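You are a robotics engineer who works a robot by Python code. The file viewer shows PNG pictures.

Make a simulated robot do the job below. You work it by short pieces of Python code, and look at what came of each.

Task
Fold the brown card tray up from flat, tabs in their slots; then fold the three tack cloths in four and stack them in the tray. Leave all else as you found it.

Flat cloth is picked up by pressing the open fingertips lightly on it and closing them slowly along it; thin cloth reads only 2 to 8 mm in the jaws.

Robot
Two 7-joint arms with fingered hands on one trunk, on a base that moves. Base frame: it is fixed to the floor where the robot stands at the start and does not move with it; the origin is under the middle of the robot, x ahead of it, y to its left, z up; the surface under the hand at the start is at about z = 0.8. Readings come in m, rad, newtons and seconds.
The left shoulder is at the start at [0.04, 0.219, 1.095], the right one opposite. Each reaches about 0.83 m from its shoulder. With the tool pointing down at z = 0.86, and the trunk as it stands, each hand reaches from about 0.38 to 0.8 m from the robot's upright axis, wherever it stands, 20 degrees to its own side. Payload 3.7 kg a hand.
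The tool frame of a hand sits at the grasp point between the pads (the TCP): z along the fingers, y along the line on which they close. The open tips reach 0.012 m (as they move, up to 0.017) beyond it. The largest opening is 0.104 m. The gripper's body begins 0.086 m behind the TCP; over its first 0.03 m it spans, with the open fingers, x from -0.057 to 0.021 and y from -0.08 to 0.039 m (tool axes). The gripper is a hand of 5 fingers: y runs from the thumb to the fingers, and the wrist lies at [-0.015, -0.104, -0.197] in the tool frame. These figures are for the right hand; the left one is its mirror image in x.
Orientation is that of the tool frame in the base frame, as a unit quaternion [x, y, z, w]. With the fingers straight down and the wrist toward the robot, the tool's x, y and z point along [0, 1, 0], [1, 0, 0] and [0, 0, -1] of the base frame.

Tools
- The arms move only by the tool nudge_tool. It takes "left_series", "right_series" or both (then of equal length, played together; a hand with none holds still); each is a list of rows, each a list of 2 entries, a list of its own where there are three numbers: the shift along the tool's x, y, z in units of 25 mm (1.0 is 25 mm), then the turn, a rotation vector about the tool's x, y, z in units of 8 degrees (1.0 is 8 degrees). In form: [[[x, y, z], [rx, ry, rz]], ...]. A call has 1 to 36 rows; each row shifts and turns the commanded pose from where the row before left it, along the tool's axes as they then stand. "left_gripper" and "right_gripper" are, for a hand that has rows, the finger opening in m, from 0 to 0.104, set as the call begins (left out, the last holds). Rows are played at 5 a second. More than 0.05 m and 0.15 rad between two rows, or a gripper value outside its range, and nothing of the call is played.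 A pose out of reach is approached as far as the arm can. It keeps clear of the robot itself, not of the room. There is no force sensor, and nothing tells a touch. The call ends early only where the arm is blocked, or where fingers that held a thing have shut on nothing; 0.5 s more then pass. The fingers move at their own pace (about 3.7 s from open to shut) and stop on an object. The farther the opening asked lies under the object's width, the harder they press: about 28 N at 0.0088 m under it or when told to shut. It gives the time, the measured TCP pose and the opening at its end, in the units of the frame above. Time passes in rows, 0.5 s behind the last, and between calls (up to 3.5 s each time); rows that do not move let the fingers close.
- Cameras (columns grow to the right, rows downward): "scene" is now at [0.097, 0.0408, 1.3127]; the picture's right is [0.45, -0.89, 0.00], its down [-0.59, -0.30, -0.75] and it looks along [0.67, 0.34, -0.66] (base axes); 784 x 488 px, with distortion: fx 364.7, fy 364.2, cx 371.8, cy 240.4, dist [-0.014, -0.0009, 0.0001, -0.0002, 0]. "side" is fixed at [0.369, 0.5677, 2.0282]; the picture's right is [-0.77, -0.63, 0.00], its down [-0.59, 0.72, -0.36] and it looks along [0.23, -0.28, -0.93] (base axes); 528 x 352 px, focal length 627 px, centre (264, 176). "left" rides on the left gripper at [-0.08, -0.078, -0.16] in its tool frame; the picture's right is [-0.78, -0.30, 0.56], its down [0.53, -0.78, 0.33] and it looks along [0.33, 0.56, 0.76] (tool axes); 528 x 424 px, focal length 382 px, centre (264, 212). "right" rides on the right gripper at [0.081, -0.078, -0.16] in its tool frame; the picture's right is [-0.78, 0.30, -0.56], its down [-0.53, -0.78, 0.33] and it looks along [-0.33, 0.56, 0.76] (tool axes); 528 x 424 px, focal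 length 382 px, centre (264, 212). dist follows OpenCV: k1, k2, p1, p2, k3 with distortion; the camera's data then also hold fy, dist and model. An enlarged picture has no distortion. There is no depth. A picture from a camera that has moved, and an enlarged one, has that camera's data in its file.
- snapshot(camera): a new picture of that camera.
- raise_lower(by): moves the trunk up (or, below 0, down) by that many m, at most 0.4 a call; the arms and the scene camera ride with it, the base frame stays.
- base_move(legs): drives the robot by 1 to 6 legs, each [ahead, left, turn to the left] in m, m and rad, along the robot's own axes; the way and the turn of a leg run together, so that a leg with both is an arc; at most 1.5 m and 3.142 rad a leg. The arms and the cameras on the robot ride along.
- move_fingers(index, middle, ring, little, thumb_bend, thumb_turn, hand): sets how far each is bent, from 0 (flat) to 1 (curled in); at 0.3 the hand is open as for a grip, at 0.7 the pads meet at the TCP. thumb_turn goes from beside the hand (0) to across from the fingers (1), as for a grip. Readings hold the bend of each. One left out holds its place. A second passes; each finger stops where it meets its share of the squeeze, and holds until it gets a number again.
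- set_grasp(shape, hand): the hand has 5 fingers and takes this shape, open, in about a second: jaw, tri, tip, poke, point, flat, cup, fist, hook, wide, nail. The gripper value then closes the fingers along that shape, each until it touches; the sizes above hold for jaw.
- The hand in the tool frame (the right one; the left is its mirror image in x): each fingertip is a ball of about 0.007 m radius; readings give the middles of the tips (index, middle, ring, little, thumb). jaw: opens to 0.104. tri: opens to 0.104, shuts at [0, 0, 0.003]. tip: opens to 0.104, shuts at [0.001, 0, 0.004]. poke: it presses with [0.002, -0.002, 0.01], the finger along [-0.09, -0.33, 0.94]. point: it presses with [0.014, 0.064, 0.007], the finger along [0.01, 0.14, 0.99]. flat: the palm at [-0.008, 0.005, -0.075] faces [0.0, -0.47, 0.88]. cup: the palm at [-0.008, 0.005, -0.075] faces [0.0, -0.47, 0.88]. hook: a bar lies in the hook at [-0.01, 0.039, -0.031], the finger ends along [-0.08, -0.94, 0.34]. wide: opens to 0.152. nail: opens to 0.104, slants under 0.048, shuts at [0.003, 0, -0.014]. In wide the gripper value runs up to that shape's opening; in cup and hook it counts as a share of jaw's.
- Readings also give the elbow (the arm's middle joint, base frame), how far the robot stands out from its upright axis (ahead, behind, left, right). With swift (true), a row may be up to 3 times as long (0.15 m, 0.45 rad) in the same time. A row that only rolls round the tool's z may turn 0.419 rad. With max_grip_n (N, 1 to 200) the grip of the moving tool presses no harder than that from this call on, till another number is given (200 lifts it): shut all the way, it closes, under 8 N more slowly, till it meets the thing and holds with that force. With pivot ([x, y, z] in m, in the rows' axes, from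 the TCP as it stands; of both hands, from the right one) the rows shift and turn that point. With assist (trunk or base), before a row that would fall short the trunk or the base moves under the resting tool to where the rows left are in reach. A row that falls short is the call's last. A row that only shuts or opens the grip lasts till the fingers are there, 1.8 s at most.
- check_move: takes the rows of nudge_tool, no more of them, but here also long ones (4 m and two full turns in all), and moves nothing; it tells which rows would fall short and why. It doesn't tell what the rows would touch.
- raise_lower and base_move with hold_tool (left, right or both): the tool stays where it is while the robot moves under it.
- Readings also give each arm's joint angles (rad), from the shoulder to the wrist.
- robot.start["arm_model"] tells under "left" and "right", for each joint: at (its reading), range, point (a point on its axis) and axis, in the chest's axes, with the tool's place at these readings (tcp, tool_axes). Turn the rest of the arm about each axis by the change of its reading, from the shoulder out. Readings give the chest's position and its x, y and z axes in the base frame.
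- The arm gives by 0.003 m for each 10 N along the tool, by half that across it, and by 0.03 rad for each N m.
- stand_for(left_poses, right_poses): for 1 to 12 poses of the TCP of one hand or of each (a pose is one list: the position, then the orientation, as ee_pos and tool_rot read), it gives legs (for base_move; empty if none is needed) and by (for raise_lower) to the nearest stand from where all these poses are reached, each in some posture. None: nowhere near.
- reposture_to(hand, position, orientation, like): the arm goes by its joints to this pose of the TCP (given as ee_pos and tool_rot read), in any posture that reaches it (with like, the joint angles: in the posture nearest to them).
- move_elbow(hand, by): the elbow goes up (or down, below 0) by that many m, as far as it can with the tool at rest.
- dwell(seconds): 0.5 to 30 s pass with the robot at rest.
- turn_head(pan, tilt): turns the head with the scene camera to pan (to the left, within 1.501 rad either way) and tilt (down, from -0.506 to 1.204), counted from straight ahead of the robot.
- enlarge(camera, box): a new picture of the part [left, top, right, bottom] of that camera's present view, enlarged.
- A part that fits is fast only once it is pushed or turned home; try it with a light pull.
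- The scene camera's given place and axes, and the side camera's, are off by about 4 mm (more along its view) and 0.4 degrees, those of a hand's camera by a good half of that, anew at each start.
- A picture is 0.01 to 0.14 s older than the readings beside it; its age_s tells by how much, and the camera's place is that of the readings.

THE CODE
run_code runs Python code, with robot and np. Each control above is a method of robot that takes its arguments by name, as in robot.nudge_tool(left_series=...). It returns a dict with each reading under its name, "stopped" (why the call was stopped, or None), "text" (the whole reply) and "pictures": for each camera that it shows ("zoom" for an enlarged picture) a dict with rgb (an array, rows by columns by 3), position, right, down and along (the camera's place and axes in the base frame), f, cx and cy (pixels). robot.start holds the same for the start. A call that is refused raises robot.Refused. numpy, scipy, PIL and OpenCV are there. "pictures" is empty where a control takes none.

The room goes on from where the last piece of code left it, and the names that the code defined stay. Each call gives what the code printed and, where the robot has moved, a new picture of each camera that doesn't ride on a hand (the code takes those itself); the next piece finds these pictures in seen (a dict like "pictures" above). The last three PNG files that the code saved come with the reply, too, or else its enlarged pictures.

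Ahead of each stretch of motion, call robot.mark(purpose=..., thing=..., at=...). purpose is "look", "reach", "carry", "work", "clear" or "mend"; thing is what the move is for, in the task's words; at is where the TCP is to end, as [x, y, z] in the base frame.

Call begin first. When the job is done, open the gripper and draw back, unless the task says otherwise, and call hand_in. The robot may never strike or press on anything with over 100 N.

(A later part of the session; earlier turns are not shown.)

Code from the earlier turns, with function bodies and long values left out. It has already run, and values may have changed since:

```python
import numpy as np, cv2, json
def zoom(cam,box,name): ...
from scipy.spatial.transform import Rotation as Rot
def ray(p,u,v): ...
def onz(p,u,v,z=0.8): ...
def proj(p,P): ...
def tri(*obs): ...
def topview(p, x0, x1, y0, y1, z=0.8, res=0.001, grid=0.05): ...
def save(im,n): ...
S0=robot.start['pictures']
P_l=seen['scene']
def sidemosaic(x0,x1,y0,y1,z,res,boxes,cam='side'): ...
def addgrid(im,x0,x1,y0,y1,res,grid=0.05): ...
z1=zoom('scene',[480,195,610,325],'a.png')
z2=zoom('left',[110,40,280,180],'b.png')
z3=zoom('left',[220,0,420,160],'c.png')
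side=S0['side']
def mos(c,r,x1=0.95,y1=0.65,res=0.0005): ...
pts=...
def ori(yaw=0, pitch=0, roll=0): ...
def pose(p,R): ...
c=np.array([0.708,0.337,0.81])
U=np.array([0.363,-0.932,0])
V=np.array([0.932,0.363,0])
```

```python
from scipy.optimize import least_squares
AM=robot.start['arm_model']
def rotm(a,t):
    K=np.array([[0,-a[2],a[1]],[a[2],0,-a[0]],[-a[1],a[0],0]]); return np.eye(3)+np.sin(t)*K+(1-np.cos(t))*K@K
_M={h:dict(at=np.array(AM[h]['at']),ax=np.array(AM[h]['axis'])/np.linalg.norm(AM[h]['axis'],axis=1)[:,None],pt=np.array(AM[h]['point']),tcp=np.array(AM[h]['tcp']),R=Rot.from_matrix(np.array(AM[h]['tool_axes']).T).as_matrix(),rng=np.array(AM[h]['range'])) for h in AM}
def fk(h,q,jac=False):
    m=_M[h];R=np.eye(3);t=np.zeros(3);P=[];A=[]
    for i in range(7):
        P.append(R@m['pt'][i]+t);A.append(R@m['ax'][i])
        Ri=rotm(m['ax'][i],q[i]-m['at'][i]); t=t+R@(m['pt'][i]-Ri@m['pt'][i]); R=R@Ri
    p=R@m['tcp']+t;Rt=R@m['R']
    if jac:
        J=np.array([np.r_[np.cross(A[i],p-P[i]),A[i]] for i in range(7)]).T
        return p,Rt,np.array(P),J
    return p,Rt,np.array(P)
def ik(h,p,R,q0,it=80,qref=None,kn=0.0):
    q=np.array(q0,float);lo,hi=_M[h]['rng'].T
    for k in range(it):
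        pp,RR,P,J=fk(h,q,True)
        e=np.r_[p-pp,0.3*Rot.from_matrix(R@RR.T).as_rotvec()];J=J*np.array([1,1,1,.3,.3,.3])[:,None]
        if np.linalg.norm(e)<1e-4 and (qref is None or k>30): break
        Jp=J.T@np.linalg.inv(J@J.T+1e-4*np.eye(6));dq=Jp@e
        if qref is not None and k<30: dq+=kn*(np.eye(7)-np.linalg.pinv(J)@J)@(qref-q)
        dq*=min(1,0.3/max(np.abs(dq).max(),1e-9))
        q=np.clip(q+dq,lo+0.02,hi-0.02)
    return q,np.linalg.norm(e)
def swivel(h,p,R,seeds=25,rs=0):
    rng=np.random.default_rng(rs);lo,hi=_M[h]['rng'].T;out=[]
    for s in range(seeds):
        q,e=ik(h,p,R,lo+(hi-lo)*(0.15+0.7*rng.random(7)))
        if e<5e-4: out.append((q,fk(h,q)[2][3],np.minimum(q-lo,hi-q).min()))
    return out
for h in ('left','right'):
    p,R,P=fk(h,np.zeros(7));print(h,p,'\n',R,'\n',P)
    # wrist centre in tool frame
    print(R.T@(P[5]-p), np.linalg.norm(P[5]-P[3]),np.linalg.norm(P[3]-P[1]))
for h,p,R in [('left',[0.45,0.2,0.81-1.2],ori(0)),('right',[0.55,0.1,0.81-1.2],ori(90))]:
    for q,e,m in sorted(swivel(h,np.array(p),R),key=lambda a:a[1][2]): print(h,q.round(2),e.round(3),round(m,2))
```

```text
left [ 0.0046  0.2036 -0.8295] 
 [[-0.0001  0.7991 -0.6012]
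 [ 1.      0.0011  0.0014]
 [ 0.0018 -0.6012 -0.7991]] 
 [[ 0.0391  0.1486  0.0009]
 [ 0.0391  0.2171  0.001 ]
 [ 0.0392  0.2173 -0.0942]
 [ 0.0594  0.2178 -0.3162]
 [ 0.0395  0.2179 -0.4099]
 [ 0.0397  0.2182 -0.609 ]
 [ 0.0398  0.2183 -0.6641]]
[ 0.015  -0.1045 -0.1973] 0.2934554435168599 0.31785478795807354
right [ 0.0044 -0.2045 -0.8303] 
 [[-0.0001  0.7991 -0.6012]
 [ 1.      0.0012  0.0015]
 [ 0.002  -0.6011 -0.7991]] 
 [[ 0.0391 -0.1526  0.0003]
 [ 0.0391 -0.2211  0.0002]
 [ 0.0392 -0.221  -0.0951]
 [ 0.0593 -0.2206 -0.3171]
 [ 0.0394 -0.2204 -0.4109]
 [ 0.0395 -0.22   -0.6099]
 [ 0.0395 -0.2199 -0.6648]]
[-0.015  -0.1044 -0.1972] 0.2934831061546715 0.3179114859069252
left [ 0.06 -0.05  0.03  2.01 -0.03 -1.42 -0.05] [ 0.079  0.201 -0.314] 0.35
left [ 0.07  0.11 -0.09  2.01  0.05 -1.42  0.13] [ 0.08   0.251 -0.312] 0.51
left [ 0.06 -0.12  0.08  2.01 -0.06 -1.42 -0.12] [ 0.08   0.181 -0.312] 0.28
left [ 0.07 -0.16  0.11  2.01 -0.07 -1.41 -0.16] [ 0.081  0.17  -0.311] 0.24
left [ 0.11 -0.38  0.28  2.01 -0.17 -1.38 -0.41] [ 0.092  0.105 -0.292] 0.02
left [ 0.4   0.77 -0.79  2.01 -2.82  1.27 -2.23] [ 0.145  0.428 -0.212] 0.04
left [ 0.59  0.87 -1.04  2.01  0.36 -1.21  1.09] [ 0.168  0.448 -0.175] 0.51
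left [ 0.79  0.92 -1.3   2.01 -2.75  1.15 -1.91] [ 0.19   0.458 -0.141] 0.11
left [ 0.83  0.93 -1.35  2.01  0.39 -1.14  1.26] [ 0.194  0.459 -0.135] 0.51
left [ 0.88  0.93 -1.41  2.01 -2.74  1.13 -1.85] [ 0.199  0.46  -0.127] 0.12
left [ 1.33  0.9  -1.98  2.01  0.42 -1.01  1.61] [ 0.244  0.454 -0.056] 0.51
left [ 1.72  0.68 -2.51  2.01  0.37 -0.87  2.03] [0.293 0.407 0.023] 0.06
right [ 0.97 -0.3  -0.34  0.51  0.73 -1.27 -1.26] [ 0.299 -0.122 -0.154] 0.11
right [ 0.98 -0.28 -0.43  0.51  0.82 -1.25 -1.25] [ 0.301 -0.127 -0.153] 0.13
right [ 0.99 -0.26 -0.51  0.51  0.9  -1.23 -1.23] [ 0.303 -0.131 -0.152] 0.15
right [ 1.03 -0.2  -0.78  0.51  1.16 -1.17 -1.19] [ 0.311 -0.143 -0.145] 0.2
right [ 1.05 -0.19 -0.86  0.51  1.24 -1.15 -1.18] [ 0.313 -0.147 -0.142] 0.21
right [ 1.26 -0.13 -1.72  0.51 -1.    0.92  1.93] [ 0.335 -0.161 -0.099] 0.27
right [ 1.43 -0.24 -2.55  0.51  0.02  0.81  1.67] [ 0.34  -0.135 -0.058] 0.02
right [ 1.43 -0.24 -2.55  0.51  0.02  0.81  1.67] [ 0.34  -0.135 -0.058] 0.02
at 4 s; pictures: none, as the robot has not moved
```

```python
def brief(r):
    print('t',r['t'],'stopped',r['stopped'],'base',r['robot x, y, heading'],'chest',r['chest position'],'out',r['stands out'])
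    for h in ('left','right'):
        print(h,r[h+'_ee_pos'],r[h+'_tool_rot'],'gap',r[h+'_finger_gap'],r[h+'_shape'],'bend',r[h+'_bend'],'\n   q',r[h+'_joint angles'],'elb',r[h+'_elbow'])
ST=None
def keep(r):
    global ST; ST=r; return r
robot.mark(purpose='reach',thing='brown card tray',at=[-0.03,0.68,0.912])
keep(robot.base_move(legs=[[-0.36,0.30,0.0]])); brief(ST)
keep(robot.turn_head(pan=0.25,tilt=1.05))
```

```text
t 7.3 stopped None base [-0.361, 0.3002, -0.002] chest [-0.3601, 0.3028, 1.0943] out [0.5, 0.38, 0.56, 0.32]
left [-0.0277, 0.6777, 0.9115] [0.71, 0.704, -0.004, 0.002] gap 0.1037 jaw bend [0.3, 0.3, 0.3, 0.3, 0.3, 0.97] 
   q [-0.192, 0.956, 0.667, 2.41, 1.119, -1.695, 0.382] elb [-0.3371, 0.7859, 0.9218]
right [0.0645, 0.34, 1.023] [0.711, 0.703, 0.0, -0.002] gap 0.1037 jaw bend [0.3, 0.3, 0.3, 0.3, 0.3, 0.97] 
   q [1.89, 0.22, -1.466, 1.885, 1.279, -1.696, 1.641] elb [-0.0239, 0.0309, 1.1959]
at 9 s; pictures: scene, side
```

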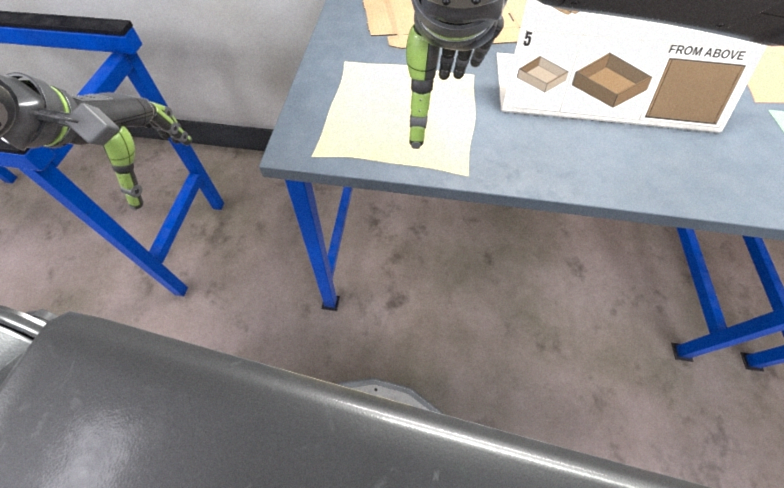

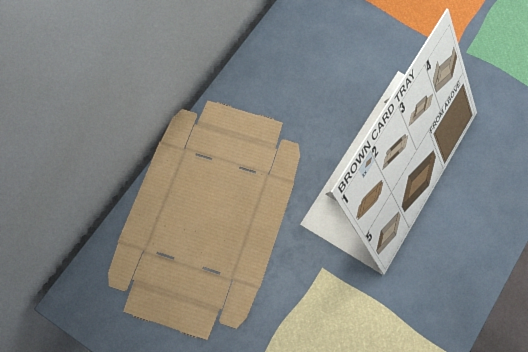

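```python
P2=seen['scene']
print({a:b for a,b in P2.items() if a!='rgb'})
for n,u,v in [('tableleg',330,303),('trestle near',181,291),('trestle far',218,206),('wall',240,148),('wall',130,141),('right leg',683,352),('other',753,361)]: print(n,onz(P2,u,v,0))
for n,u,v in [('corner',261,166),('front',500,193),('front',780,228),('left',325,0)]: print(n,onz(P2,u,v,0.796))
for z in (0.1,0.2,0.3): print(z,[onz(P2,u,v,z)-[-0.361,0.3,0] for u,v in [(342,384),(378,380),(410,390),(441,412)]])
print('trestle top',tri((P2,133,22),(P_l,357,143)))
zoom('scene',[290,340,470,440],'a.png')
a=robot.snapshot(camera='left')['pictures']['left']; b=robot.snapshot(camera='right')['pictures']['right']
save(np.hstack([a['rgb'],b['rgb']]),'b.png')
save(topview(P2,-0.6,1.0,-0.8,1.7,z=0,res=0.0028,grid=0.1),'c.png')
```

```text
{'position': array([-0.2745,  0.3192,  1.2875]), 'right': array([ 0.2437, -0.9698,  0.0016]), 'down': array([-0.8417, -0.2123, -0.4965]), 'along': array([ 0.4819,  0.1197, -0.868 ]), 'f': 364.7, 'cx': 371.8, 'cy': 240.4, 'fy': 364.2, 'dist': array([-0.014 , -0.0009,  0.0001, -0.0002,  0.    ]), 'model': 'radial', 'age_s': 0.036}
tableleg [0.143  0.5817 0.    ]
trestle near [0.0501 1.1419 0.    ]
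trestle far [0.4441 1.1807 0.    ]
wall [0.7797 1.23   0.    ]
wall [0.6933 1.7705 0.    ]
right leg [ 0.2697 -0.6704  0.    ]
other [ 0.2954 -0.9084  0.    ]
corner [0.0972 0.6129 0.796 ]
front [0.1404 0.2002 0.796 ]
front [ 0.1828 -0.2489  0.796 ]
left [0.6476 0.6717 0.796 ]
0.1 [array([0.2308, 0.1477, 0.1   ]), array([0.2691, 0.0434, 0.1   ]), array([ 0.2647, -0.0579,  0.1   ]), array([ 0.2268, -0.159 ,  0.1   ])]
0.2 [array([0.2187, 0.1369, 0.2   ]), array([0.2537, 0.0414, 0.2   ]), array([ 0.2497, -0.0514,  0.2   ]), array([ 0.215, -0.144,  0.2  ])]
0.3 [array([0.2065, 0.1261, 0.3   ]), array([0.2383, 0.0394, 0.3   ]), array([ 0.2347, -0.0449,  0.3   ]), array([ 0.2032, -0.129 ,  0.3   ])]
trestle top (array([0.4658, 1.1131, 0.7854]), [0.0034, 0.0034])
at 9 s; pictures: a.png, b.png, c.png
```

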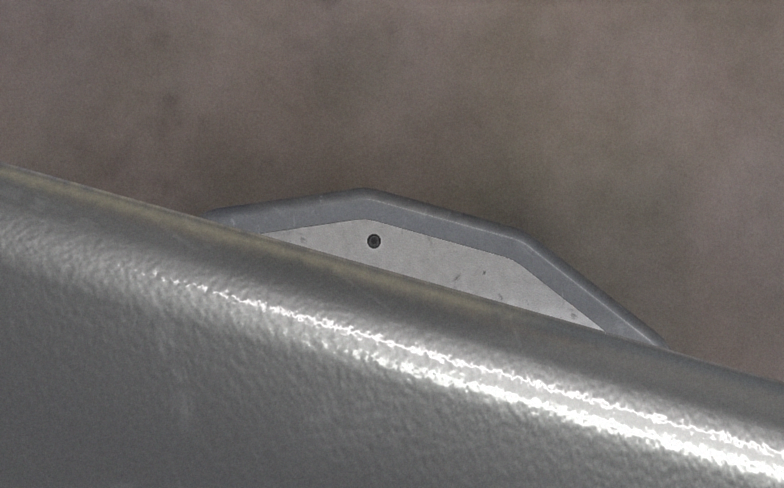

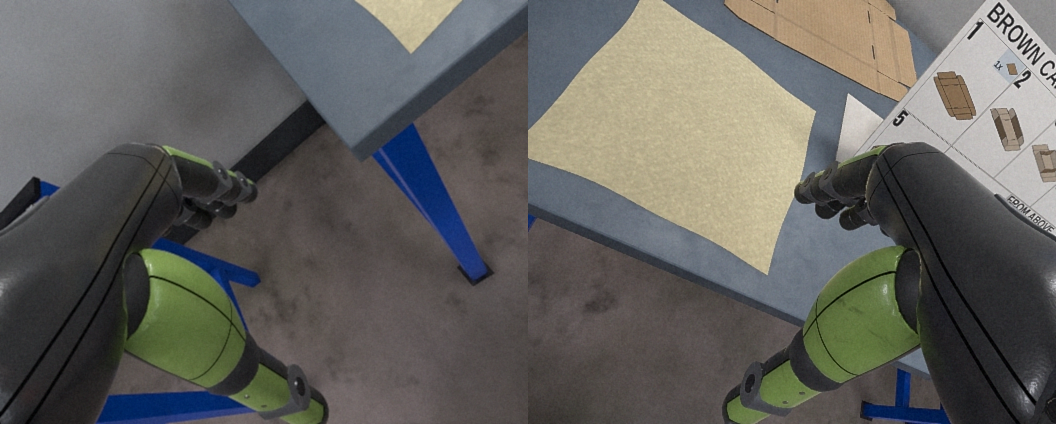

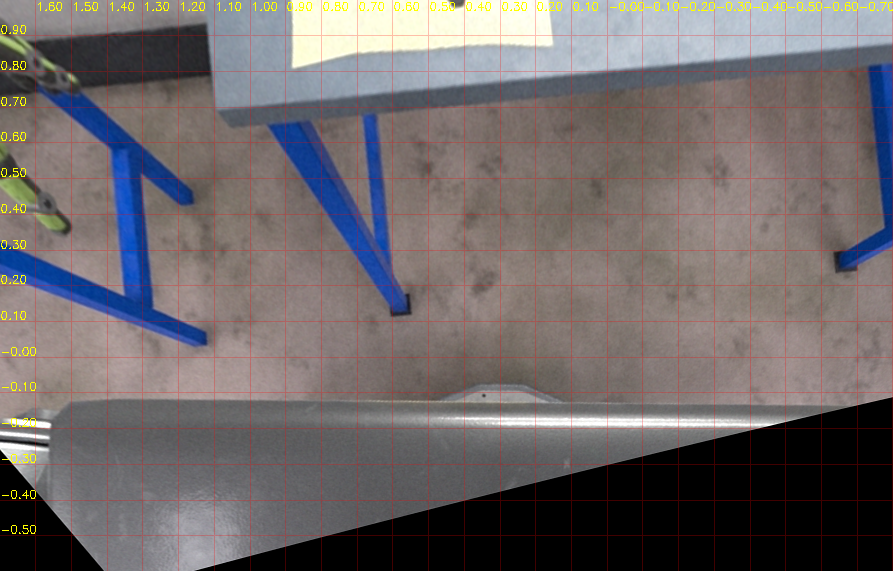

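```python
def Rof(r,h): return Rot.from_quat(r[h+'_tool_rot']).as_matrix()
def tips(r,h): return np.array(r[h+'_ee_pos'])+np.array(r[h+'_fingertips'])@Rof(r,h).T
def zoomat(cam,P,half,name=None,ref=None):
    p=ref if ref is not None else robot.snapshot(camera=cam)['pictures'][cam]
    u,v=proj(p,P)[0];H,W=p['rgb'].shape[:2];hw=half*W/H
    u=min(max(u,hw),W-hw);v=min(max(v,half),H-half)
    z=robot.enlarge(camera=cam,box=[int(u-hw),int(v-half),int(u+hw),int(v+half)])['pictures']['zoom']
    if name: save(z['rgb'],name)
    return z
def crop(z,P,n=70,k=4):
    u,v=proj(z,P)[0];im=cv2.copyMakeBorder(z['rgb'],n*3,n*3,n*3,n*3,0)
    u=int(u)+3*n;v=int(v)+3*n
    return cv2.resize(im[v-n:v+n,u-n:u+n],None,fx=k,fy=k,interpolation=cv2.INTER_CUBIC)
tl=tips(ST,'left');tr=tips(ST,'right')
za=zoomat('scene',tl[4],40,ref=P2);zb=zoomat('scene',tl[0],40,ref=P2);zc=zoomat('scene',tr[4],40,ref=P2);zd=zoomat('left',tl[0],35)
save(np.vstack([np.hstack([crop(za,tl[4]),crop(zb,tl[0])]),np.hstack([crop(zc,tr[4]),crop(zd,tl[0],140,2)])]),'a.png')
print(za['f'],np.linalg.norm(tl[4]-za['position']),np.linalg.norm(tr[4]-za['position']))
```

```text
2170.9 0.553133447097687 0.38713108200636437
at 9 s; pictures: a.png
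```

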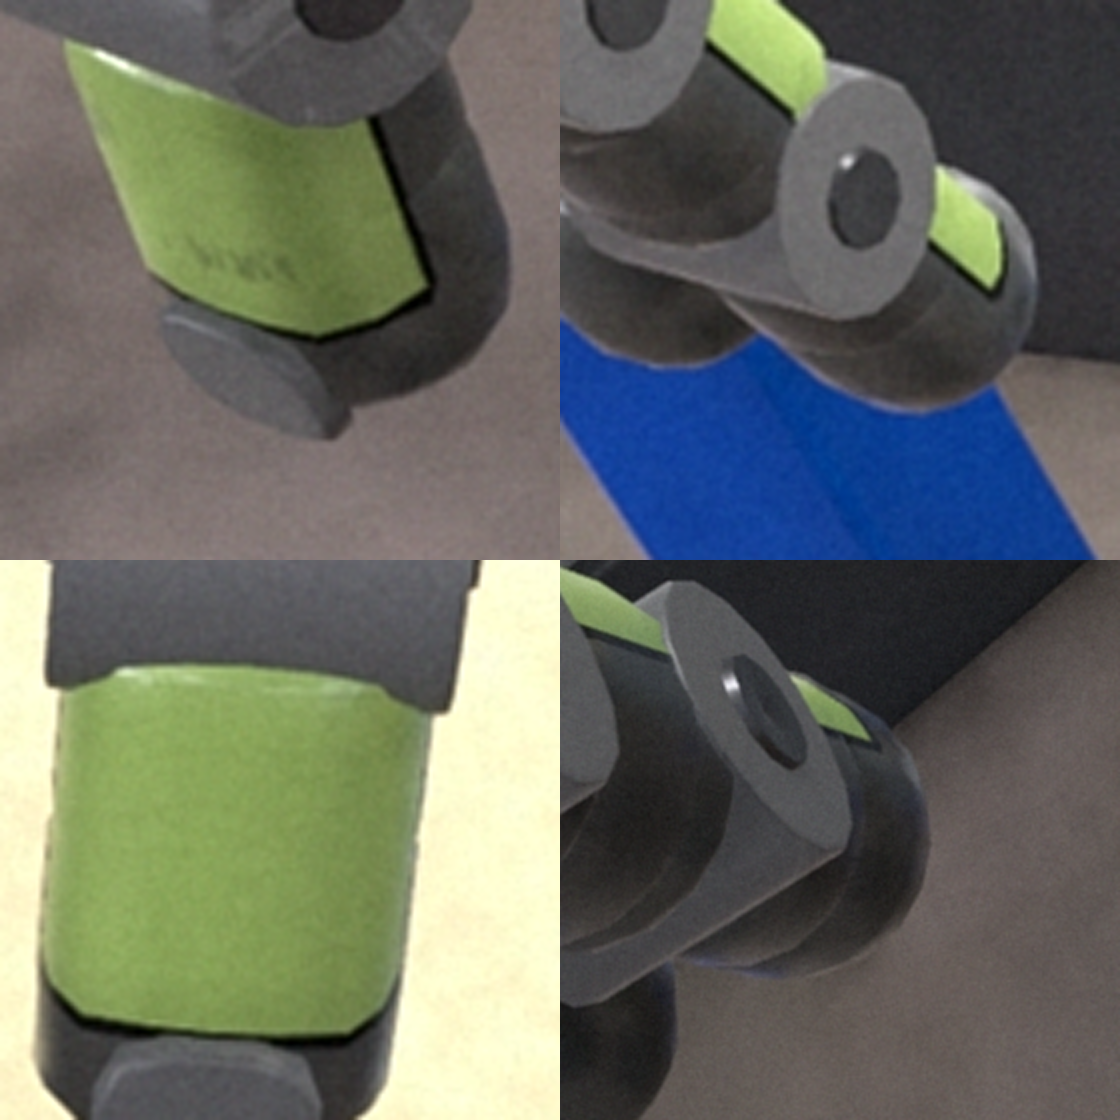

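```python
from scipy.interpolate import PchipInterpolator
from scipy.spatial.transform import RotationSpline, Slerp
TH=5.75; Dx=np.array([np.cos(np.radians(TH)),np.sin(np.radians(TH)),0]); Sx=np.array([Dx[1],-Dx[0],0]); O=np.array([0.0972,0.6129,0]); Zx=np.array([0,0,1.])
def W(s,d,z): return O+s*Sx+d*Dx+z*Zx
def T(p): p=np.array(p,float); q=p-O; return np.stack([q@Sx,q@Dx,p[...,2]],-1)
def OT(yaw=0,pitch=0,roll=0): return ori(yaw+TH,pitch,roll)
def cur(h,r=None):
    r=r or ST; return np.array(r[h+'_ee_pos']),Rof(r,h)
def angd(A,B): return Rot.from_matrix(A.T@B).magnitude()
def densify(start,wps,v=0.03,w=0.11,ease=True):
    """wps: list of (p,R[,v]); smooth path through them, sampled per row"""
    P=[start[0]]+[np.array(a[0],float) for a in wps];Rs=[start[1]]+[a[1] for a in wps]
    seg=[max(np.linalg.norm(P[i+1]-P[i])/(wps[i][2] if len(wps[i])>2 else v),angd(Rs[i],Rs[i+1])/w,0.3) for i in range(len(wps))]
    return P,Rs,np.r_[0,np.cumsum(seg)]
def sample(P,Rs,t,n,ease=True):
    s=np.arange(1,n+1)/n
    if ease and n>=4:
        a=min(0.3,1.5/n)
        s=np.where(s<a,s*s/(2*a),np.where(s>1-a,1-a-(1-s)**2/(2*a),s-a/2))/(1-a)
    s=np.clip(s*t[-1],0,t[-1])
    pp=PchipInterpolator(t,np.array(P),axis=0)(s) if len(P)>2 else np.array(P[0])+np.outer(s/t[-1],P[1]-P[0])
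    RR=Slerp(t,Rot.from_matrix(np.array(Rs)))(s).as_matrix()
    return list(zip(pp,RR))
def torows(start,poses):
    p,R=start;rows=[]
    for p2,R2 in poses:
        rows.append([[float(a) for a in R.T@(p2-p)/0.025],[float(a) for a in Rot.from_matrix(R.T@R2).as_rotvec()/np.radians(8)]]);p,R=p2,R2
    return rows
def okrows(rows): return all(np.linalg.norm(a)*0.025<0.049 and np.linalg.norm(b)*np.radians(8)<0.148 for a,b in rows)
CMD={}
def sync(hs=('left','right')):
    for h in hs: CMD[h]=cur(h)
def plan(left=None,right=None,v=0.035,w=0.125,ease=True,n=None):
    D={h:densify(CMD[h],x,v,w) for h,x in (('left',left),('right',right)) if x}
    if n is None:
        n=int(np.ceil(max(d[2][-1] for d in D.values()))); n+= 1 if (ease and n>=3) else 0
    while True:
        out={h:sample(*d,n,ease) for h,d in D.items()}
        if all(okrows(torows(CMD[h],out[h])) for h in out): return out
        n+=1
def check(pl):
    n=len(next(iter(pl.values())))
    k=max(1,int(np.ceil(n/36)));idx=list(range(k-1,n,k)); 
    if idx[-1]!=n-1: idx[-1]=n-1
    r=robot.check_move(**{h+'_series':torows(CMD[h],[pl[h][i] for i in idx]) for h in pl}); print('rows',n,r['text']); return r
def run(pl,lg=None,rg=None,quiet=False,**kw):
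    n=len(next(iter(pl.values())))
    for a in range(0,n,36):
        args={h+'_series':torows(CMD[h],pl[h][a:a+36]) for h in pl}
        if lg is not None: args['left_gripper']=lg
        if rg is not None: args['right_gripper']=rg
        r=keep(robot.nudge_tool(**args,**kw))
        for h in pl: CMD[h]=pl[h][min(a+36,n)-1]
        if r['stopped']: print('STOPPED',r['text']); break
    if not quiet: stat(pl.keys())
    return r
def stat(hs=('left','right')):
    print('t',ST['t'],'chest z',ST['chest position'][2])
    for h in hs:
        p,R=cur(h)
        print(h,'T',T(p),'err mm',((T(p)-T(CMD[h][0]))*1e3).round(1),'rot err',np.degrees(Rot.from_matrix(R@CMD[h][1].T).as_rotvec()).round(1),'gap',ST[h+'_finger_gap'],'bend',ST[h+'_bend'],'elb',T(ST[h+'_elbow']).round(3),'\n    q',ST[h+'_joint angles'])
def chest(r=None):
    r=r or ST; return np.array(r['chest position']),np.array(r['chest axes']).T
def simarm(h,poses,q0=None,ch=None,show=True):
    cp,cR=ch or chest(); q=np.array(ST[h+'_joint angles']) if q0 is None else q0; lo,hi=_M[h]['rng'].T; res=[]
    for p,R in poses:
        q,e=ik(h,cR.T@(p-cp),cR.T@R,q); J=fk(h,q)[2]@cR.T+cp; res.append((q,e,J))
    if show:
        for i in sorted(set(np.linspace(0,len(res)-1,min(len(res),5)).astype(int))):
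            q,e,J=res[i]; print(h,i,'err %.4f'%e,'q',q.round(2),'elb',T(J[3]).round(2),'wr',T(J[5]).round(2),'reach %.3f'%np.linalg.norm(J[5]-J[1]))
    return res
def standch(s,d,yaw=0,z=1.094): return W(s,d,z),Rot.from_euler('z',yaw+TH,degrees=True).as_matrix()
def B(c,u,v,z):  # c=(s,d,rot deg) blank frame
    a=np.radians(c[2]); return W(c[0]+u*np.cos(a)-v*np.sin(a),c[1]+u*np.sin(a)+v*np.cos(a),z)
b0=tuple(T([0.707,0.3355,0])[:2])+(21.3-TH,); print(b0)
b1=(0.18,0.51,3)
ch=standch(0.29,-0.165)
for hold in [(-0.115,-0.025,-70,0,15),(-0.115,-0.025,-65,0,20)]:
    u,v,yw,pt,rl=hold
    for sg in (1,-1):
        simarm('left',[(B(b,u,v,0.81),OT(b[2]+yw,pt,sg*rl)) for b in (b0,b1)],ch=ch)
simarm('right',[(B(b1,0.01,-0.13,0.83),OT(3,40)),(B(b1,0.01,-0.05,0.85),OT(3,20)),(B(b1,0.01,-0.09,0.83),OT(3,0))],ch=ch)
```

```text
(np.float64(0.337098946933847), np.float64(0.578939634138216), 15.55)
left 0 err 0.0000 q [ 1.14  0.13 -0.84  0.83  0.91 -1.03 -0.58] elb [0.05 0.17 0.98] wr [0.17 0.43 1.  ] reach 0.575
left 1 err 0.0000 q [ 1.01  0.52 -0.7   1.07  1.26 -1.19 -1.04] elb [-0.07  0.12  0.96] wr [-0.02  0.4   1.  ] reach 0.545
left 0 err 0.0404 q [ 1.28  0.04 -0.72  0.35  1.3  -1.25 -0.79] elb [0.07 0.18 1.02] wr [0.12 0.47 1.  ] reach 0.608
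left 1 err 0.0348 q [ 1.4   0.21 -0.68  0.05  1.37 -1.53 -1.33] elb [0.02 0.18 1.06] wr [-0.05  0.47  1.  ] reach 0.611
left 0 err 0.0000 q [ 1.11  0.15 -0.89  0.94  0.74 -1.02 -0.38] elb [0.04 0.16 0.97] wr [0.19 0.42 1.  ] reach 0.562
left 1 err 0.0000 q [ 0.97  0.58 -0.76  1.22  1.16 -1.08 -0.86] elb [-0.09  0.11  0.95] wr [-0.    0.38  1.  ] reach 0.523
left 0 err 0.0424 q [ 1.27  0.05 -0.69  0.35  1.31 -1.25 -0.7 ] elb [0.07 0.18 1.01] wr [0.11 0.47 0.99] reach 0.608
left 1 err 0.0406 q [ 1.39  0.23 -0.65  0.05  1.38 -1.54 -1.22] elb [0.01 0.18 1.05] wr [-0.05  0.46  1.  ] reach 0.611
right 0 err 0.0000 q [ 1.5  -0.06 -2.1   1.6   0.14 -1.53  2.1 ] elb [0.48 0.19 1.06] wr [0.22 0.18 0.91] reach 0.454
right 1 err 0.0000 q [ 1.6  -0.06 -1.95  1.22  0.65 -1.08  1.68] elb [0.47 0.19 1.1 ] wr [0.22 0.3  1.  ] reach 0.523
right 2 err 0.0000 q [ 1.6  -0.07 -1.86  1.13  1.07 -1.1   1.36] elb [0.47 0.19 1.1 ] wr [0.22 0.32 1.03] reach 0.537
at 9 s; pictures: none, as the robot has not moved
```

```python
def leg_to(s,d,yaw=0,frm=None):
    x,y,th=frm or ST['robot x, y, heading'];P=W(s,d,0);dth=np.radians(yaw+TH)-th
    a=th+dth/2;dv=P[:2]-[x,y];k=1 if abs(dth)<1e-6 else (dth/2)/np.sin(dth/2)
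    return [float(k*(dv[0]*np.cos(a)+dv[1]*np.sin(a))),float(k*(-dv[0]*np.sin(a)+dv[1]*np.cos(a))),float(dth)]
lg=leg_to(0.29,-0.165);print(lg)
robot.mark(purpose='reach',thing='brown card tray',at=[0.253,0.715,0.912])
t0=ST['t'];keep(robot.base_move(legs=[lg]));brief(ST);print(T(np.r_[ST['robot x, y, heading'][:2],0]))
keep(robot.turn_head(pan=0.15,tilt=0.8))
keep(robot.set_grasp(shape='nail',hand='right'));print(ST['right_fingertips'],ST['right_bend'],ST['right_finger_gap'])
sync()
zoomat('right',cur('right')[0],130,'a.png')
```

```text
[0.3232101805762405, -0.008267058307351385, 0.10235643198967395]
t 11.6 stopped None base [-0.0385, 0.3079, 0.094] chest [-0.0375, 0.3092, 1.0944] out [0.5, 0.38, 0.56, 0.32]
left [0.256, 0.7153, 0.9117] [0.674, 0.738, -0.004, 0.001] gap 0.1037 jaw bend [0.3, 0.3, 0.3, 0.3, 0.3, 0.97] 
   q [-0.192, 0.956, 0.665, 2.412, 1.119, -1.693, 0.384] elb [-0.0631, 0.7928, 0.922]
right [0.3809, 0.388, 1.0224] [0.676, 0.737, -0.001, -0.003] gap 0.1037 jaw bend [0.3, 0.3, 0.3, 0.3, 0.3, 0.97] 
   q [1.89, 0.22, -1.466, 1.885, 1.279, -1.696, 1.641] elb [0.3232, 0.0718, 1.1959]
[ 0.2899 -0.1656  0.    ]
[[0.0006, 0.0581, 0.002], [-0.0088, -0.0027, -0.0423], [-0.025, -0.0085, -0.051], [-0.0369, -0.0089, -0.0565], [0.0001, -0.059, 0.002]] [0.31, 0.91, 0.92, 0.93, 0.3, 0.97] 0.0977
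at 14 s; pictures: scene, side, a.png
```

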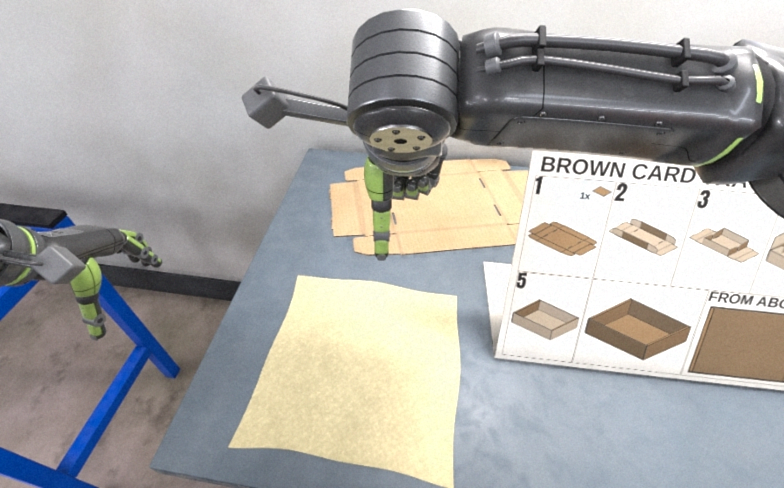

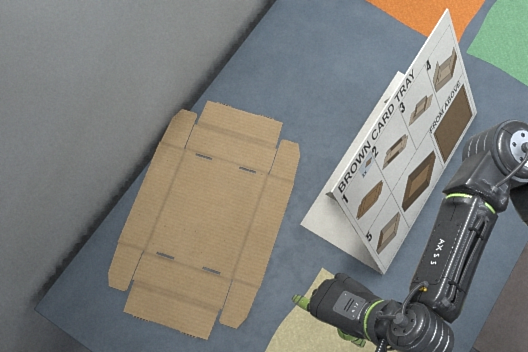

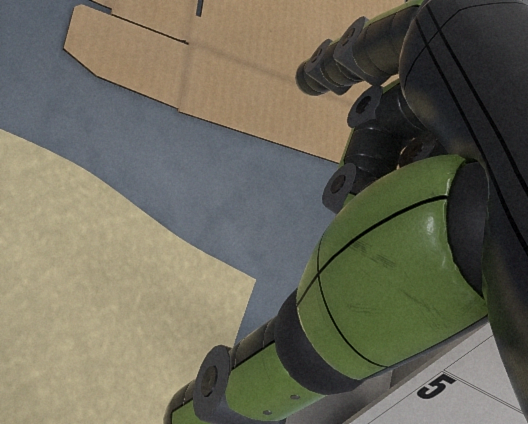

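```python
b0=(0.337,0.579,15.55)
def holdpose(b,z): return (B(b,-0.115,-0.025,z),OT(b[2]-68,0,15))
pl=plan(left=[(W(0.08,0.38,0.90),OT(-28,0,8)),holdpose(b0,0.832)],right=[(W(0.29,0.21,0.95),OT(5,25))])
simarm('left',pl['left']);simarm('right',pl['right'])
r=check(pl)
```

```text
left 0 err 0.0000 q [-0.16  0.99  0.6   2.39  1.11 -1.66  0.39] elb [-0.2  -0.13  0.93] wr [-0.1   0.07  1.11] reach 0.262
left 3 err 0.0000 q [ 0.45  1.16 -0.21  2.23  1.06 -1.46  0.48] elb [-0.22 -0.05  0.99] wr [-0.05  0.16  1.11] reach 0.306
left 7 err 0.0000 q [ 0.87  0.75 -0.58  1.89  0.88 -1.53  0.21] elb [-0.14  0.07  0.95] wr [0.03 0.26 1.1 ] reach 0.391
left 11 err 0.0000 q [ 1.04  0.44 -0.75  1.44  0.82 -1.34 -0.12] elb [-0.05  0.14  0.96] wr [0.11 0.36 1.07] reach 0.486
left 15 err 0.0000 q [ 1.17  0.14 -0.83  0.87  0.87 -1.08 -0.5 ] elb [0.04 0.17 0.98] wr [0.17 0.43 1.03] reach 0.570
right 0 err 0.0001 q [ 1.89  0.22 -1.47  1.89  1.27 -1.7   1.65] elb [0.56 0.17 1.2 ] wr [0.27 0.15 1.22] reach 0.389
right 3 err 0.0000 q [ 1.88  0.24 -1.51  2.03  1.17 -1.69  1.74] elb [0.57 0.17 1.19] wr [0.28 0.13 1.19] reach 0.356
right 7 err 0.0000 q [ 1.87  0.26 -1.59  2.2   1.02 -1.72  1.87] elb [0.57 0.17 1.19] wr [0.29 0.09 1.16] reach 0.314
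right 11 err 0.0000 q [ 1.85  0.25 -1.69  2.34  0.84 -1.78  1.99] elb [0.57 0.17 1.18] wr [0.31 0.06 1.12] reach 0.275
right 15 err 0.0001 q [ 1.82  0.22 -1.8   2.44  0.68 -1.86  2.09] elb [0.56 0.18 1.17] wr [0.32 0.03 1.08] reach 0.249
rows 16 every row is in reach
left fingertips at the last pose, as now bent (base frame): [[0.678, 0.387, 0.829], [0.691, 0.398, 0.832], [0.703, 0.408, 0.841], [0.707, 0.416, 0.863], [0.602, 0.476, 0.831]]
right fingertips at the last pose, as now bent (base frame): [[0.387, 0.354, 0.973], [0.314, 0.331, 0.992], [0.31, 0.314, 0.997], [0.309, 0.303, 1.003], [0.282, 0.334, 0.923]]
at 16 s; pictures: scene, side
```

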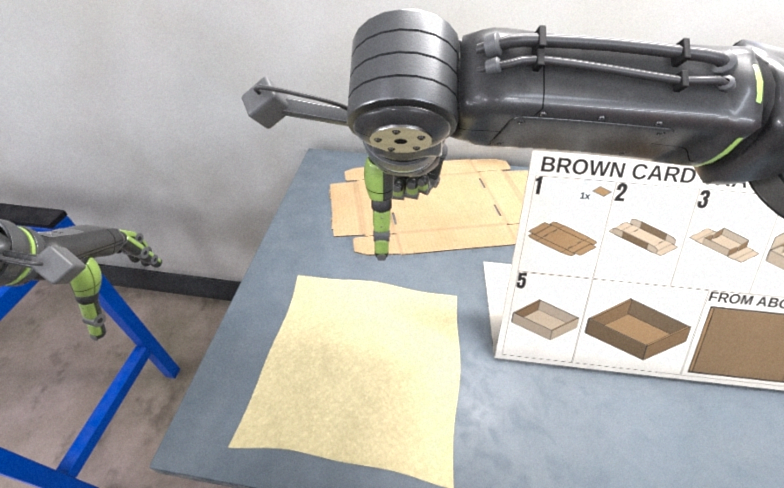

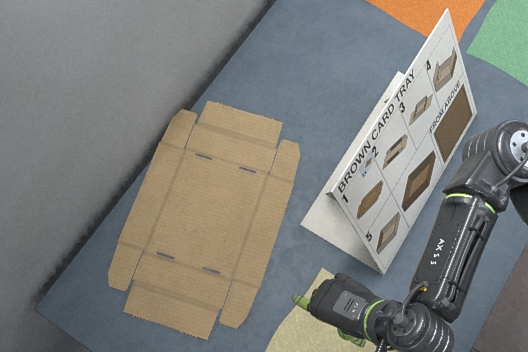

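```python
pl=plan(left=[(W(0.08,0.38,0.90),OT(-28,0,8)),holdpose(b0,0.832)],right=[(W(0.285,0.245,0.96),OT(5,20))])
robot.mark(purpose='reach',thing='brown card tray',at=list(holdpose(b0,0.832)[0]))
run(pl,lg=0.075,rg=0.036)
print(ST['left_fingertips']);print(ST['right_fingertips']);print(T(tips(ST,'left')))
zoomat('right',cur('right')[0],70,'a.png')
zoomat('scene',cur('right')[0],45,'b.png')
save(robot.snapshot(camera='left')['pictures']['left']['rgb'],'c.png')
```

```text
t 20.4 chest z 1.095
left T [0.2344 0.5238 0.8336] err mm [ 1.4 -0.3  1.6] rot err [ 0.1 -0.2  0.2] gap 0.075 bend [0.41, 0.41, 0.41, 0.41, 0.42, 0.99] elb [0.044 0.169 0.979] 
    q [1.15, 0.134, -0.799, 0.906, 0.836, -1.101, -0.494]
right T [0.2862 0.2446 0.9607] err mm [ 1.2 -0.4  0.7] rot err [ 0.3 -0.   0.1] gap 0.0362 bend [0.67, 0.93, 0.95, 0.96, 0.46, 1.0] elb [0.589 0.173 1.169] 
    q [1.819, 0.311, -1.712, 2.318, 0.761, -1.71, 1.922]
[[-0.0064, 0.0446, 0.0033], [0.0112, 0.044, 0.0042], [0.027, 0.0455, -0.0004], [0.0414, 0.0454, -0.0141], [-0.0001, -0.0455, 0.0027]]
[[0.002, 0.0249, -0.0152], [-0.0092, -0.003, -0.0477], [-0.0256, -0.0071, -0.0551], [-0.0363, -0.0081, -0.0611], [0.0018, -0.0262, -0.015]]
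[[0.2729 0.5468 0.8287]
 [0.2619 0.5601 0.8325]
 [0.2545 0.5721 0.8411]
 [0.2481 0.5802 0.8581]
 [0.198  0.4964 0.831 ]]
at 20 s; pictures: scene, side, a.png, b.png, c.png
```

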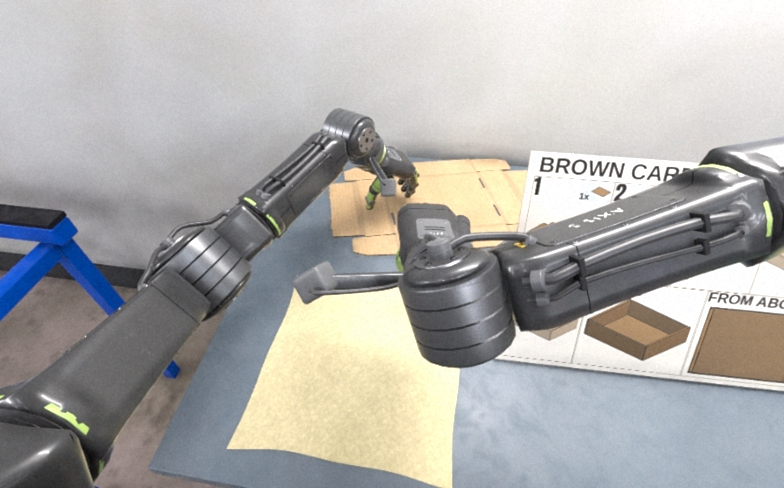

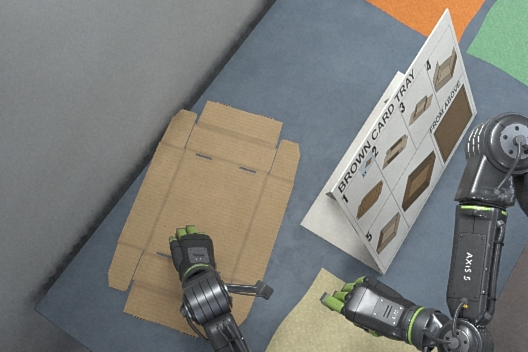

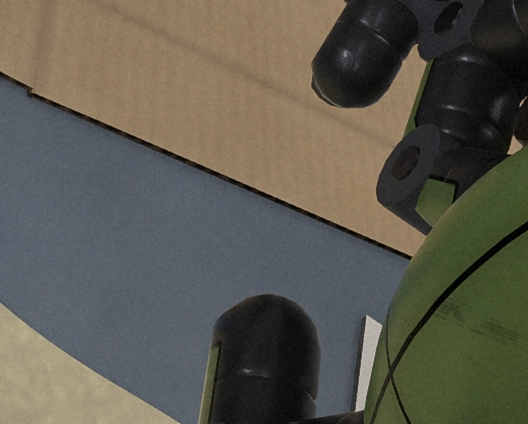

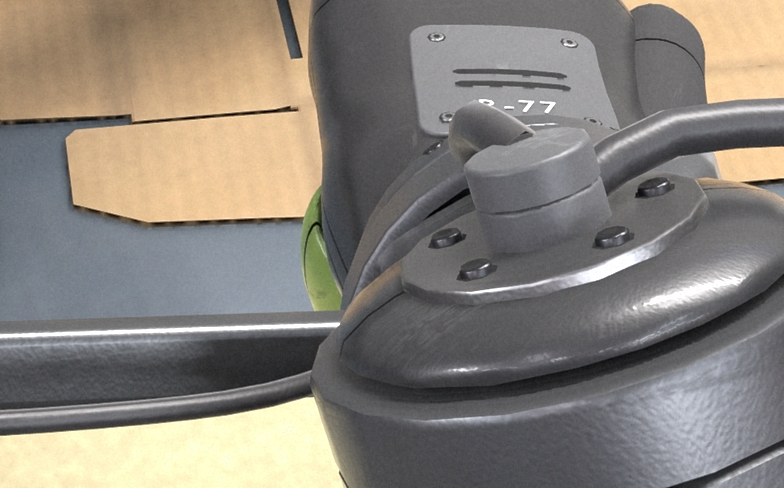

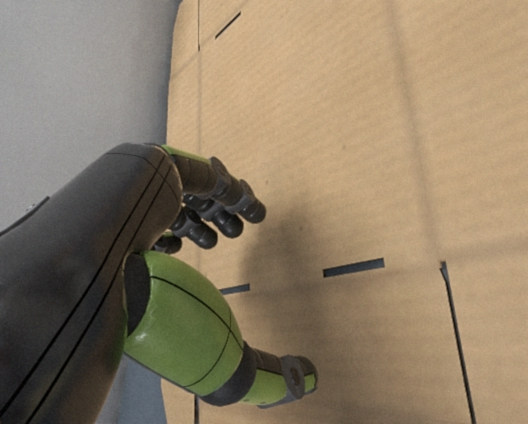

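```python
def intool(h,p,u,v,x=0.002):
    o,d=ray(p,u,v);pp,R=cur(h);o=R.T@(o-pp);d=R.T@d; return o+d*(x-o[0])/d[0]
z=zoomat('right',cur('right')[0]-Rof(ST,'right')@[0,0.015,0.02],100)
im=z['rgb'].copy()
for P in tips(ST,'right')[[0,4]]:
    u,v=proj(z,P)[0];cv2.circle(im,(int(u),int(v)),3,(255,0,0),-1)
save(cv2.resize(im,None,fx=2,fy=2,interpolation=cv2.INTER_CUBIC),'a.png');zz=z
zoomat('side',cur('right')[0],30,'b.png')
z=zoomat('right',tips(ST,'right')[0],36); save((255*(z['rgb']/255.)**0.6).astype('uint8'),'c.png')
```

```text
at 20 s; pictures: a.png, b.png, c.png
```

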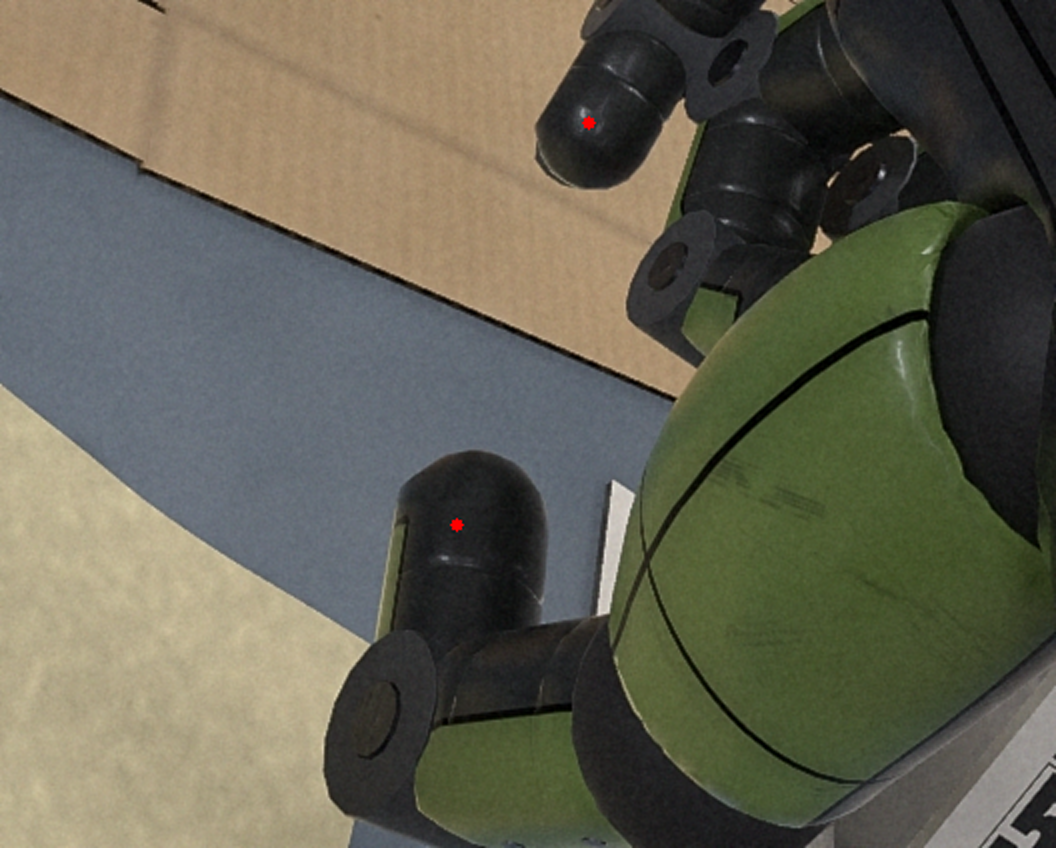

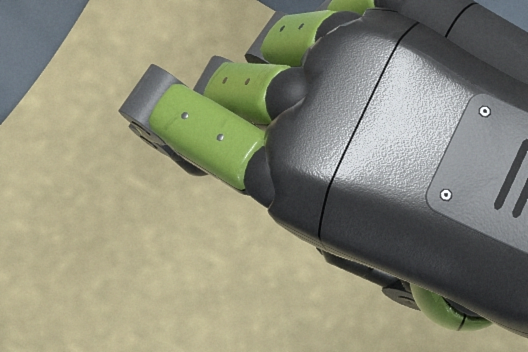

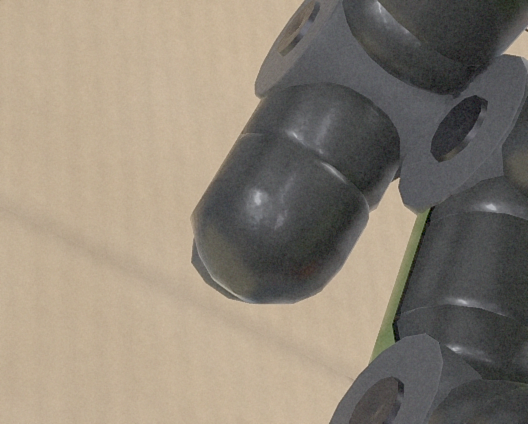

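```python
a=intool('right',zz,472/2,525/2,0.002); 
for x in (0.0105,0.012):
    b=intool('right',zz,375/2,720/2,x); d=a-b; print('thumb',a,b,np.degrees(np.arctan2(d[1],d[2])),np.hypot(d[1],d[2]))
b=intool('right',zz,465/2,610/2,0.002);d=a-b;print(np.degrees(np.arctan2(d[1],d[2])))
a=intool('right',z,276,222,0.002)
for x in (0.0095,0.011):
    b=intool('right',z,298,30,x); d=a-b; print('index',a,b,np.degrees(np.arctan2(-d[1],d[2])),np.hypot(d[1],d[2]))
o=np.array([0.081,-0.078,-0.16]); print('r index',85/z['f']*np.linalg.norm(a-o),'r thumb',37/zz['f']*np.linalg.norm(np.array([0.002,-0.026,-0.015])-o))
```

```text
thumb [ 0.002  -0.0266 -0.0184] [ 0.0105 -0.0496 -0.0283] 66.71546040292846 0.024984972573282586
thumb [ 0.002  -0.0266 -0.0184] [ 0.012  -0.0502 -0.0312] 61.58504721268835 0.026813073178572636
66.59811522828404
index [ 0.002   0.0231 -0.0174] [ 0.0095  0.036  -0.0243] 61.72074627344887 0.014665168215167364
index [ 0.002   0.0231 -0.0174] [ 0.011   0.0336 -0.0272] 46.635589687385725 0.014381872157426699
r index 0.00725797350875679 r thumb 0.007918633814484556
at 20 s; pictures: none, as the robot has not moved
```

```python
def holdpose(b,z): return (B(b,-0.115,-0.025,z),OT(b[2]-68,1,14))
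robot.mark(purpose='reach',thing='brown card tray',at=list(holdpose(b0,0.807)[0]))
run(plan(left=[holdpose(b0,0.807)],v=0.008))
print(ST['left_fingertips']);print(T(tips(ST,'left')))
save(robot.snapshot(camera='left')['pictures']['left']['rgb'],'c.png')
```

```text
t 21.7 chest z 1.0951
left T [0.235  0.5245 0.8165] err mm [2.1 0.4 9.5] rot err [-0.1 -0.5  0.1] gap 0.0745 bend [0.42, 0.41, 0.41, 0.41, 0.41, 0.99] elb [0.047 0.167 0.972] 
    q [1.124, 0.127, -0.785, 0.866, 0.855, -1.047, -0.536]
[[-0.0044, 0.0427, 0.0041], [0.0112, 0.044, 0.0042], [0.027, 0.0455, -0.0004], [0.0414, 0.0454, -0.0141], [0.0005, -0.0467, 0.0029]]
[[0.271  0.5479 0.8124]
 [0.2628 0.5607 0.8162]
 [0.2552 0.5727 0.8246]
 [0.2484 0.5808 0.8414]
 [0.1973 0.4971 0.8127]]
at 22 s; pictures: scene, side, c.png
```

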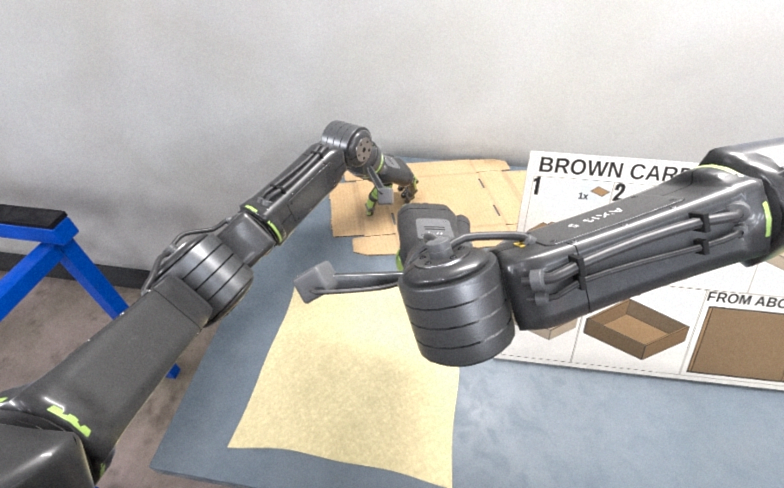

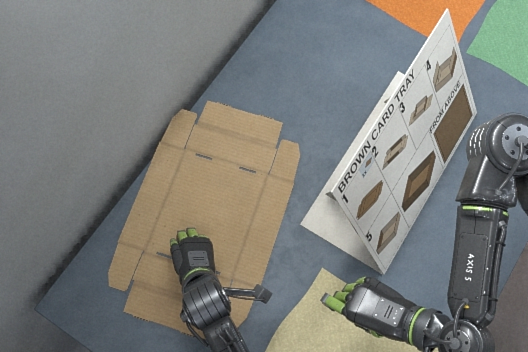

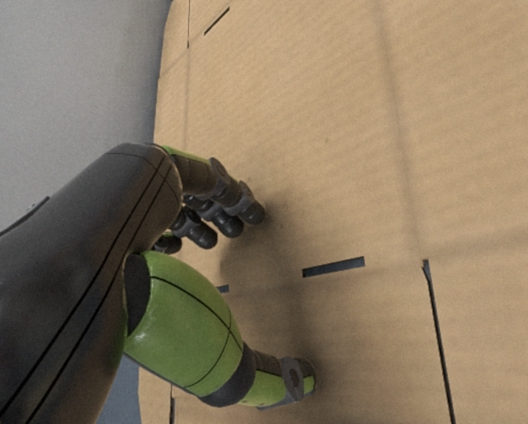

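```python
b1=(0.178,0.51,3)
pl=plan(left=[holdpose((0.32,0.577,15.0),0.8122),holdpose((0.215,0.555,10),0.8122),holdpose(b1,0.8118)],v=0.018)
simarm('left',pl['left']);check(pl)
robot.mark(purpose='carry',thing='brown card tray',at=list(holdpose(b1,0.8118)[0]))
run(pl)
print(T(tips(ST,'left')))
def tview(p,s0,s1,d0,d1,z=0.799,res=0.0006):
    H=int(round((d1-d0)/res));Wd=int(round((s1-s0)/res))
    ds=d1-(np.arange(H)+.5)*res; ss=s0+(np.arange(Wd)+.5)*res
    Dg,Sg=np.meshgrid(ds,ss,indexing='ij')
    P=O+Sg.reshape(-1,1)*Sx+Dg.reshape(-1,1)*Dx+z*Zx
    uv=proj(p,P).astype(np.float32)-0.5
    uv[((P-np.array(p['position']))@np.array(p['along']))<0.02]=-100
    h,w=p['rgb'].shape[:2]
    mk=((uv[:,0]>1)&(uv[:,0]<w-2)&(uv[:,1]>1)&(uv[:,1]<h-2)).reshape(H,Wd,1)
    return cv2.remap(np.ascontiguousarray(p['rgb']),uv[:,0].reshape(H,Wd),uv[:,1].reshape(H,Wd),cv2.INTER_CUBIC)*mk,mk
def tmap(cam,s0,s1,d0,d1,z=0.799,res=0.0006,grid=0.05,tiles=2,name=None):
    p=robot.snapshot(camera=cam)['pictures'][cam];h,w=p['rgb'].shape[:2]
    acc,mk=tview(p,s0,s1,d0,d1,z,res);acc=acc*1e-3;wt=mk*1e-3
    ss=np.linspace(s0,s1,tiles+1);ds=np.linspace(d0,d1,tiles+1)
    for i in range(tiles):
        for j in range(tiles):
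            C=np.array([W(ss[i+a],ds[j+b],z) for a in (0,1) for b in (0,1)])
            if ((C-p['position'])@p['along']).min()<0.03: continue
            uv=proj(p,C);lo=np.maximum(uv.min(0)-3,0);hi=np.minimum(uv.max(0)+3,[w,h])
            if (hi-lo).min()<12: continue
            q=robot.enlarge(camera=cam,box=[int(lo[0]),int(lo[1]),int(hi[0]),int(hi[1])])['pictures']['zoom']
            im,m=tview(q,s0,s1,d0,d1,z,res);g=q['f']/p['f'];acc=acc+im*float(g**4);wt=wt+m*g**4
    im=(acc/np.maximum(wt,1e-6)).clip(0,255).astype('uint8');H,Wd=im.shape[:2];ov=im.copy()
    if grid:
        gs=np.arange(np.ceil(s0/grid)*grid,s1,grid);gd=np.arange(np.ceil(d0/grid)*grid,d1,grid)
        for d in gd: r=int((d1-d)/res);cv2.line(ov,(0,r),(Wd,r),(255,0,0),1)
        for s in gs: c=int((s-s0)/res);cv2.line(ov,(c,0),(c,H),(255,0,0),1)
        im=cv2.addWeighted(im,0.78,ov,0.22,0)
        for d in gd: r=int((d1-d)/res);cv2.putText(im,'%.2f'%d,(0,r-2),0,0.4,(255,255,0),1)
        for s in gs: c=int((s-s0)/res);cv2.putText(im,'%.2f'%s,(c+1,11),0,0.4,(255,255,0),1)
    if name: save(im,name)
    return im
tmap('side',-0.1,0.5,0.25,0.72,name='a.png')
save(np.hstack([robot.snapshot(camera=c)['pictures'][c]['rgb'] for c in ('left','right')]),'c.png')
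```

```text
left 0 err 0.0000 q [ 1.11  0.14 -0.78  0.85  0.87 -1.04 -0.57] elb [0.04 0.16 0.97] wr [0.16 0.43 1.  ] reach 0.572
left 2 err 0.0000 q [ 1.1   0.21 -0.75  0.9   0.93 -1.07 -0.64] elb [0.02 0.16 0.97] wr [0.13 0.43 1.01] reach 0.567
left 5 err 0.0000 q [ 1.07  0.31 -0.71  0.93  1.02 -1.1  -0.77] elb [-0.01  0.15  0.96] wr [0.07 0.43 1.01] reach 0.563
left 8 err 0.0000 q [ 1.04  0.41 -0.66  0.97  1.12 -1.15 -0.91] elb [-0.04  0.14  0.96] wr [0.02 0.42 1.01] reach 0.558
left 11 err 0.0001 q [ 0.98  0.51 -0.63  1.07  1.22 -1.22 -1.02] elb [-0.07  0.12  0.95] wr [-0.02  0.4   1.01] reach 0.545
rows 12 every row is in reach
left fingertips at the last pose, as now bent (base frame): [[0.599, 0.557, 0.809], [0.613, 0.564, 0.813], [0.626, 0.57, 0.821], [0.636, 0.576, 0.838], [0.558, 0.636, 0.81]]
t 24.4 chest z 1.0949
left T [0.0656 0.4801 0.8155] err mm [1.2 1.1 3.7] rot err [-0.3 -0.6  0. ] gap 0.0754 bend [0.41, 0.41, 0.41, 0.41, 0.41, 0.99] elb [-0.073  0.119  0.951] 
    q [0.974, 0.51, -0.607, 1.103, 1.201, -1.223, -1.002]
[[0.1082 0.4937 0.8116]
 [0.1006 0.5094 0.8154]
 [0.0958 0.5228 0.8238]
 [0.0909 0.5321 0.8406]
 [0.0241 0.4621 0.812 ]]
at 25 s; pictures: scene, side, a.png, c.png
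```

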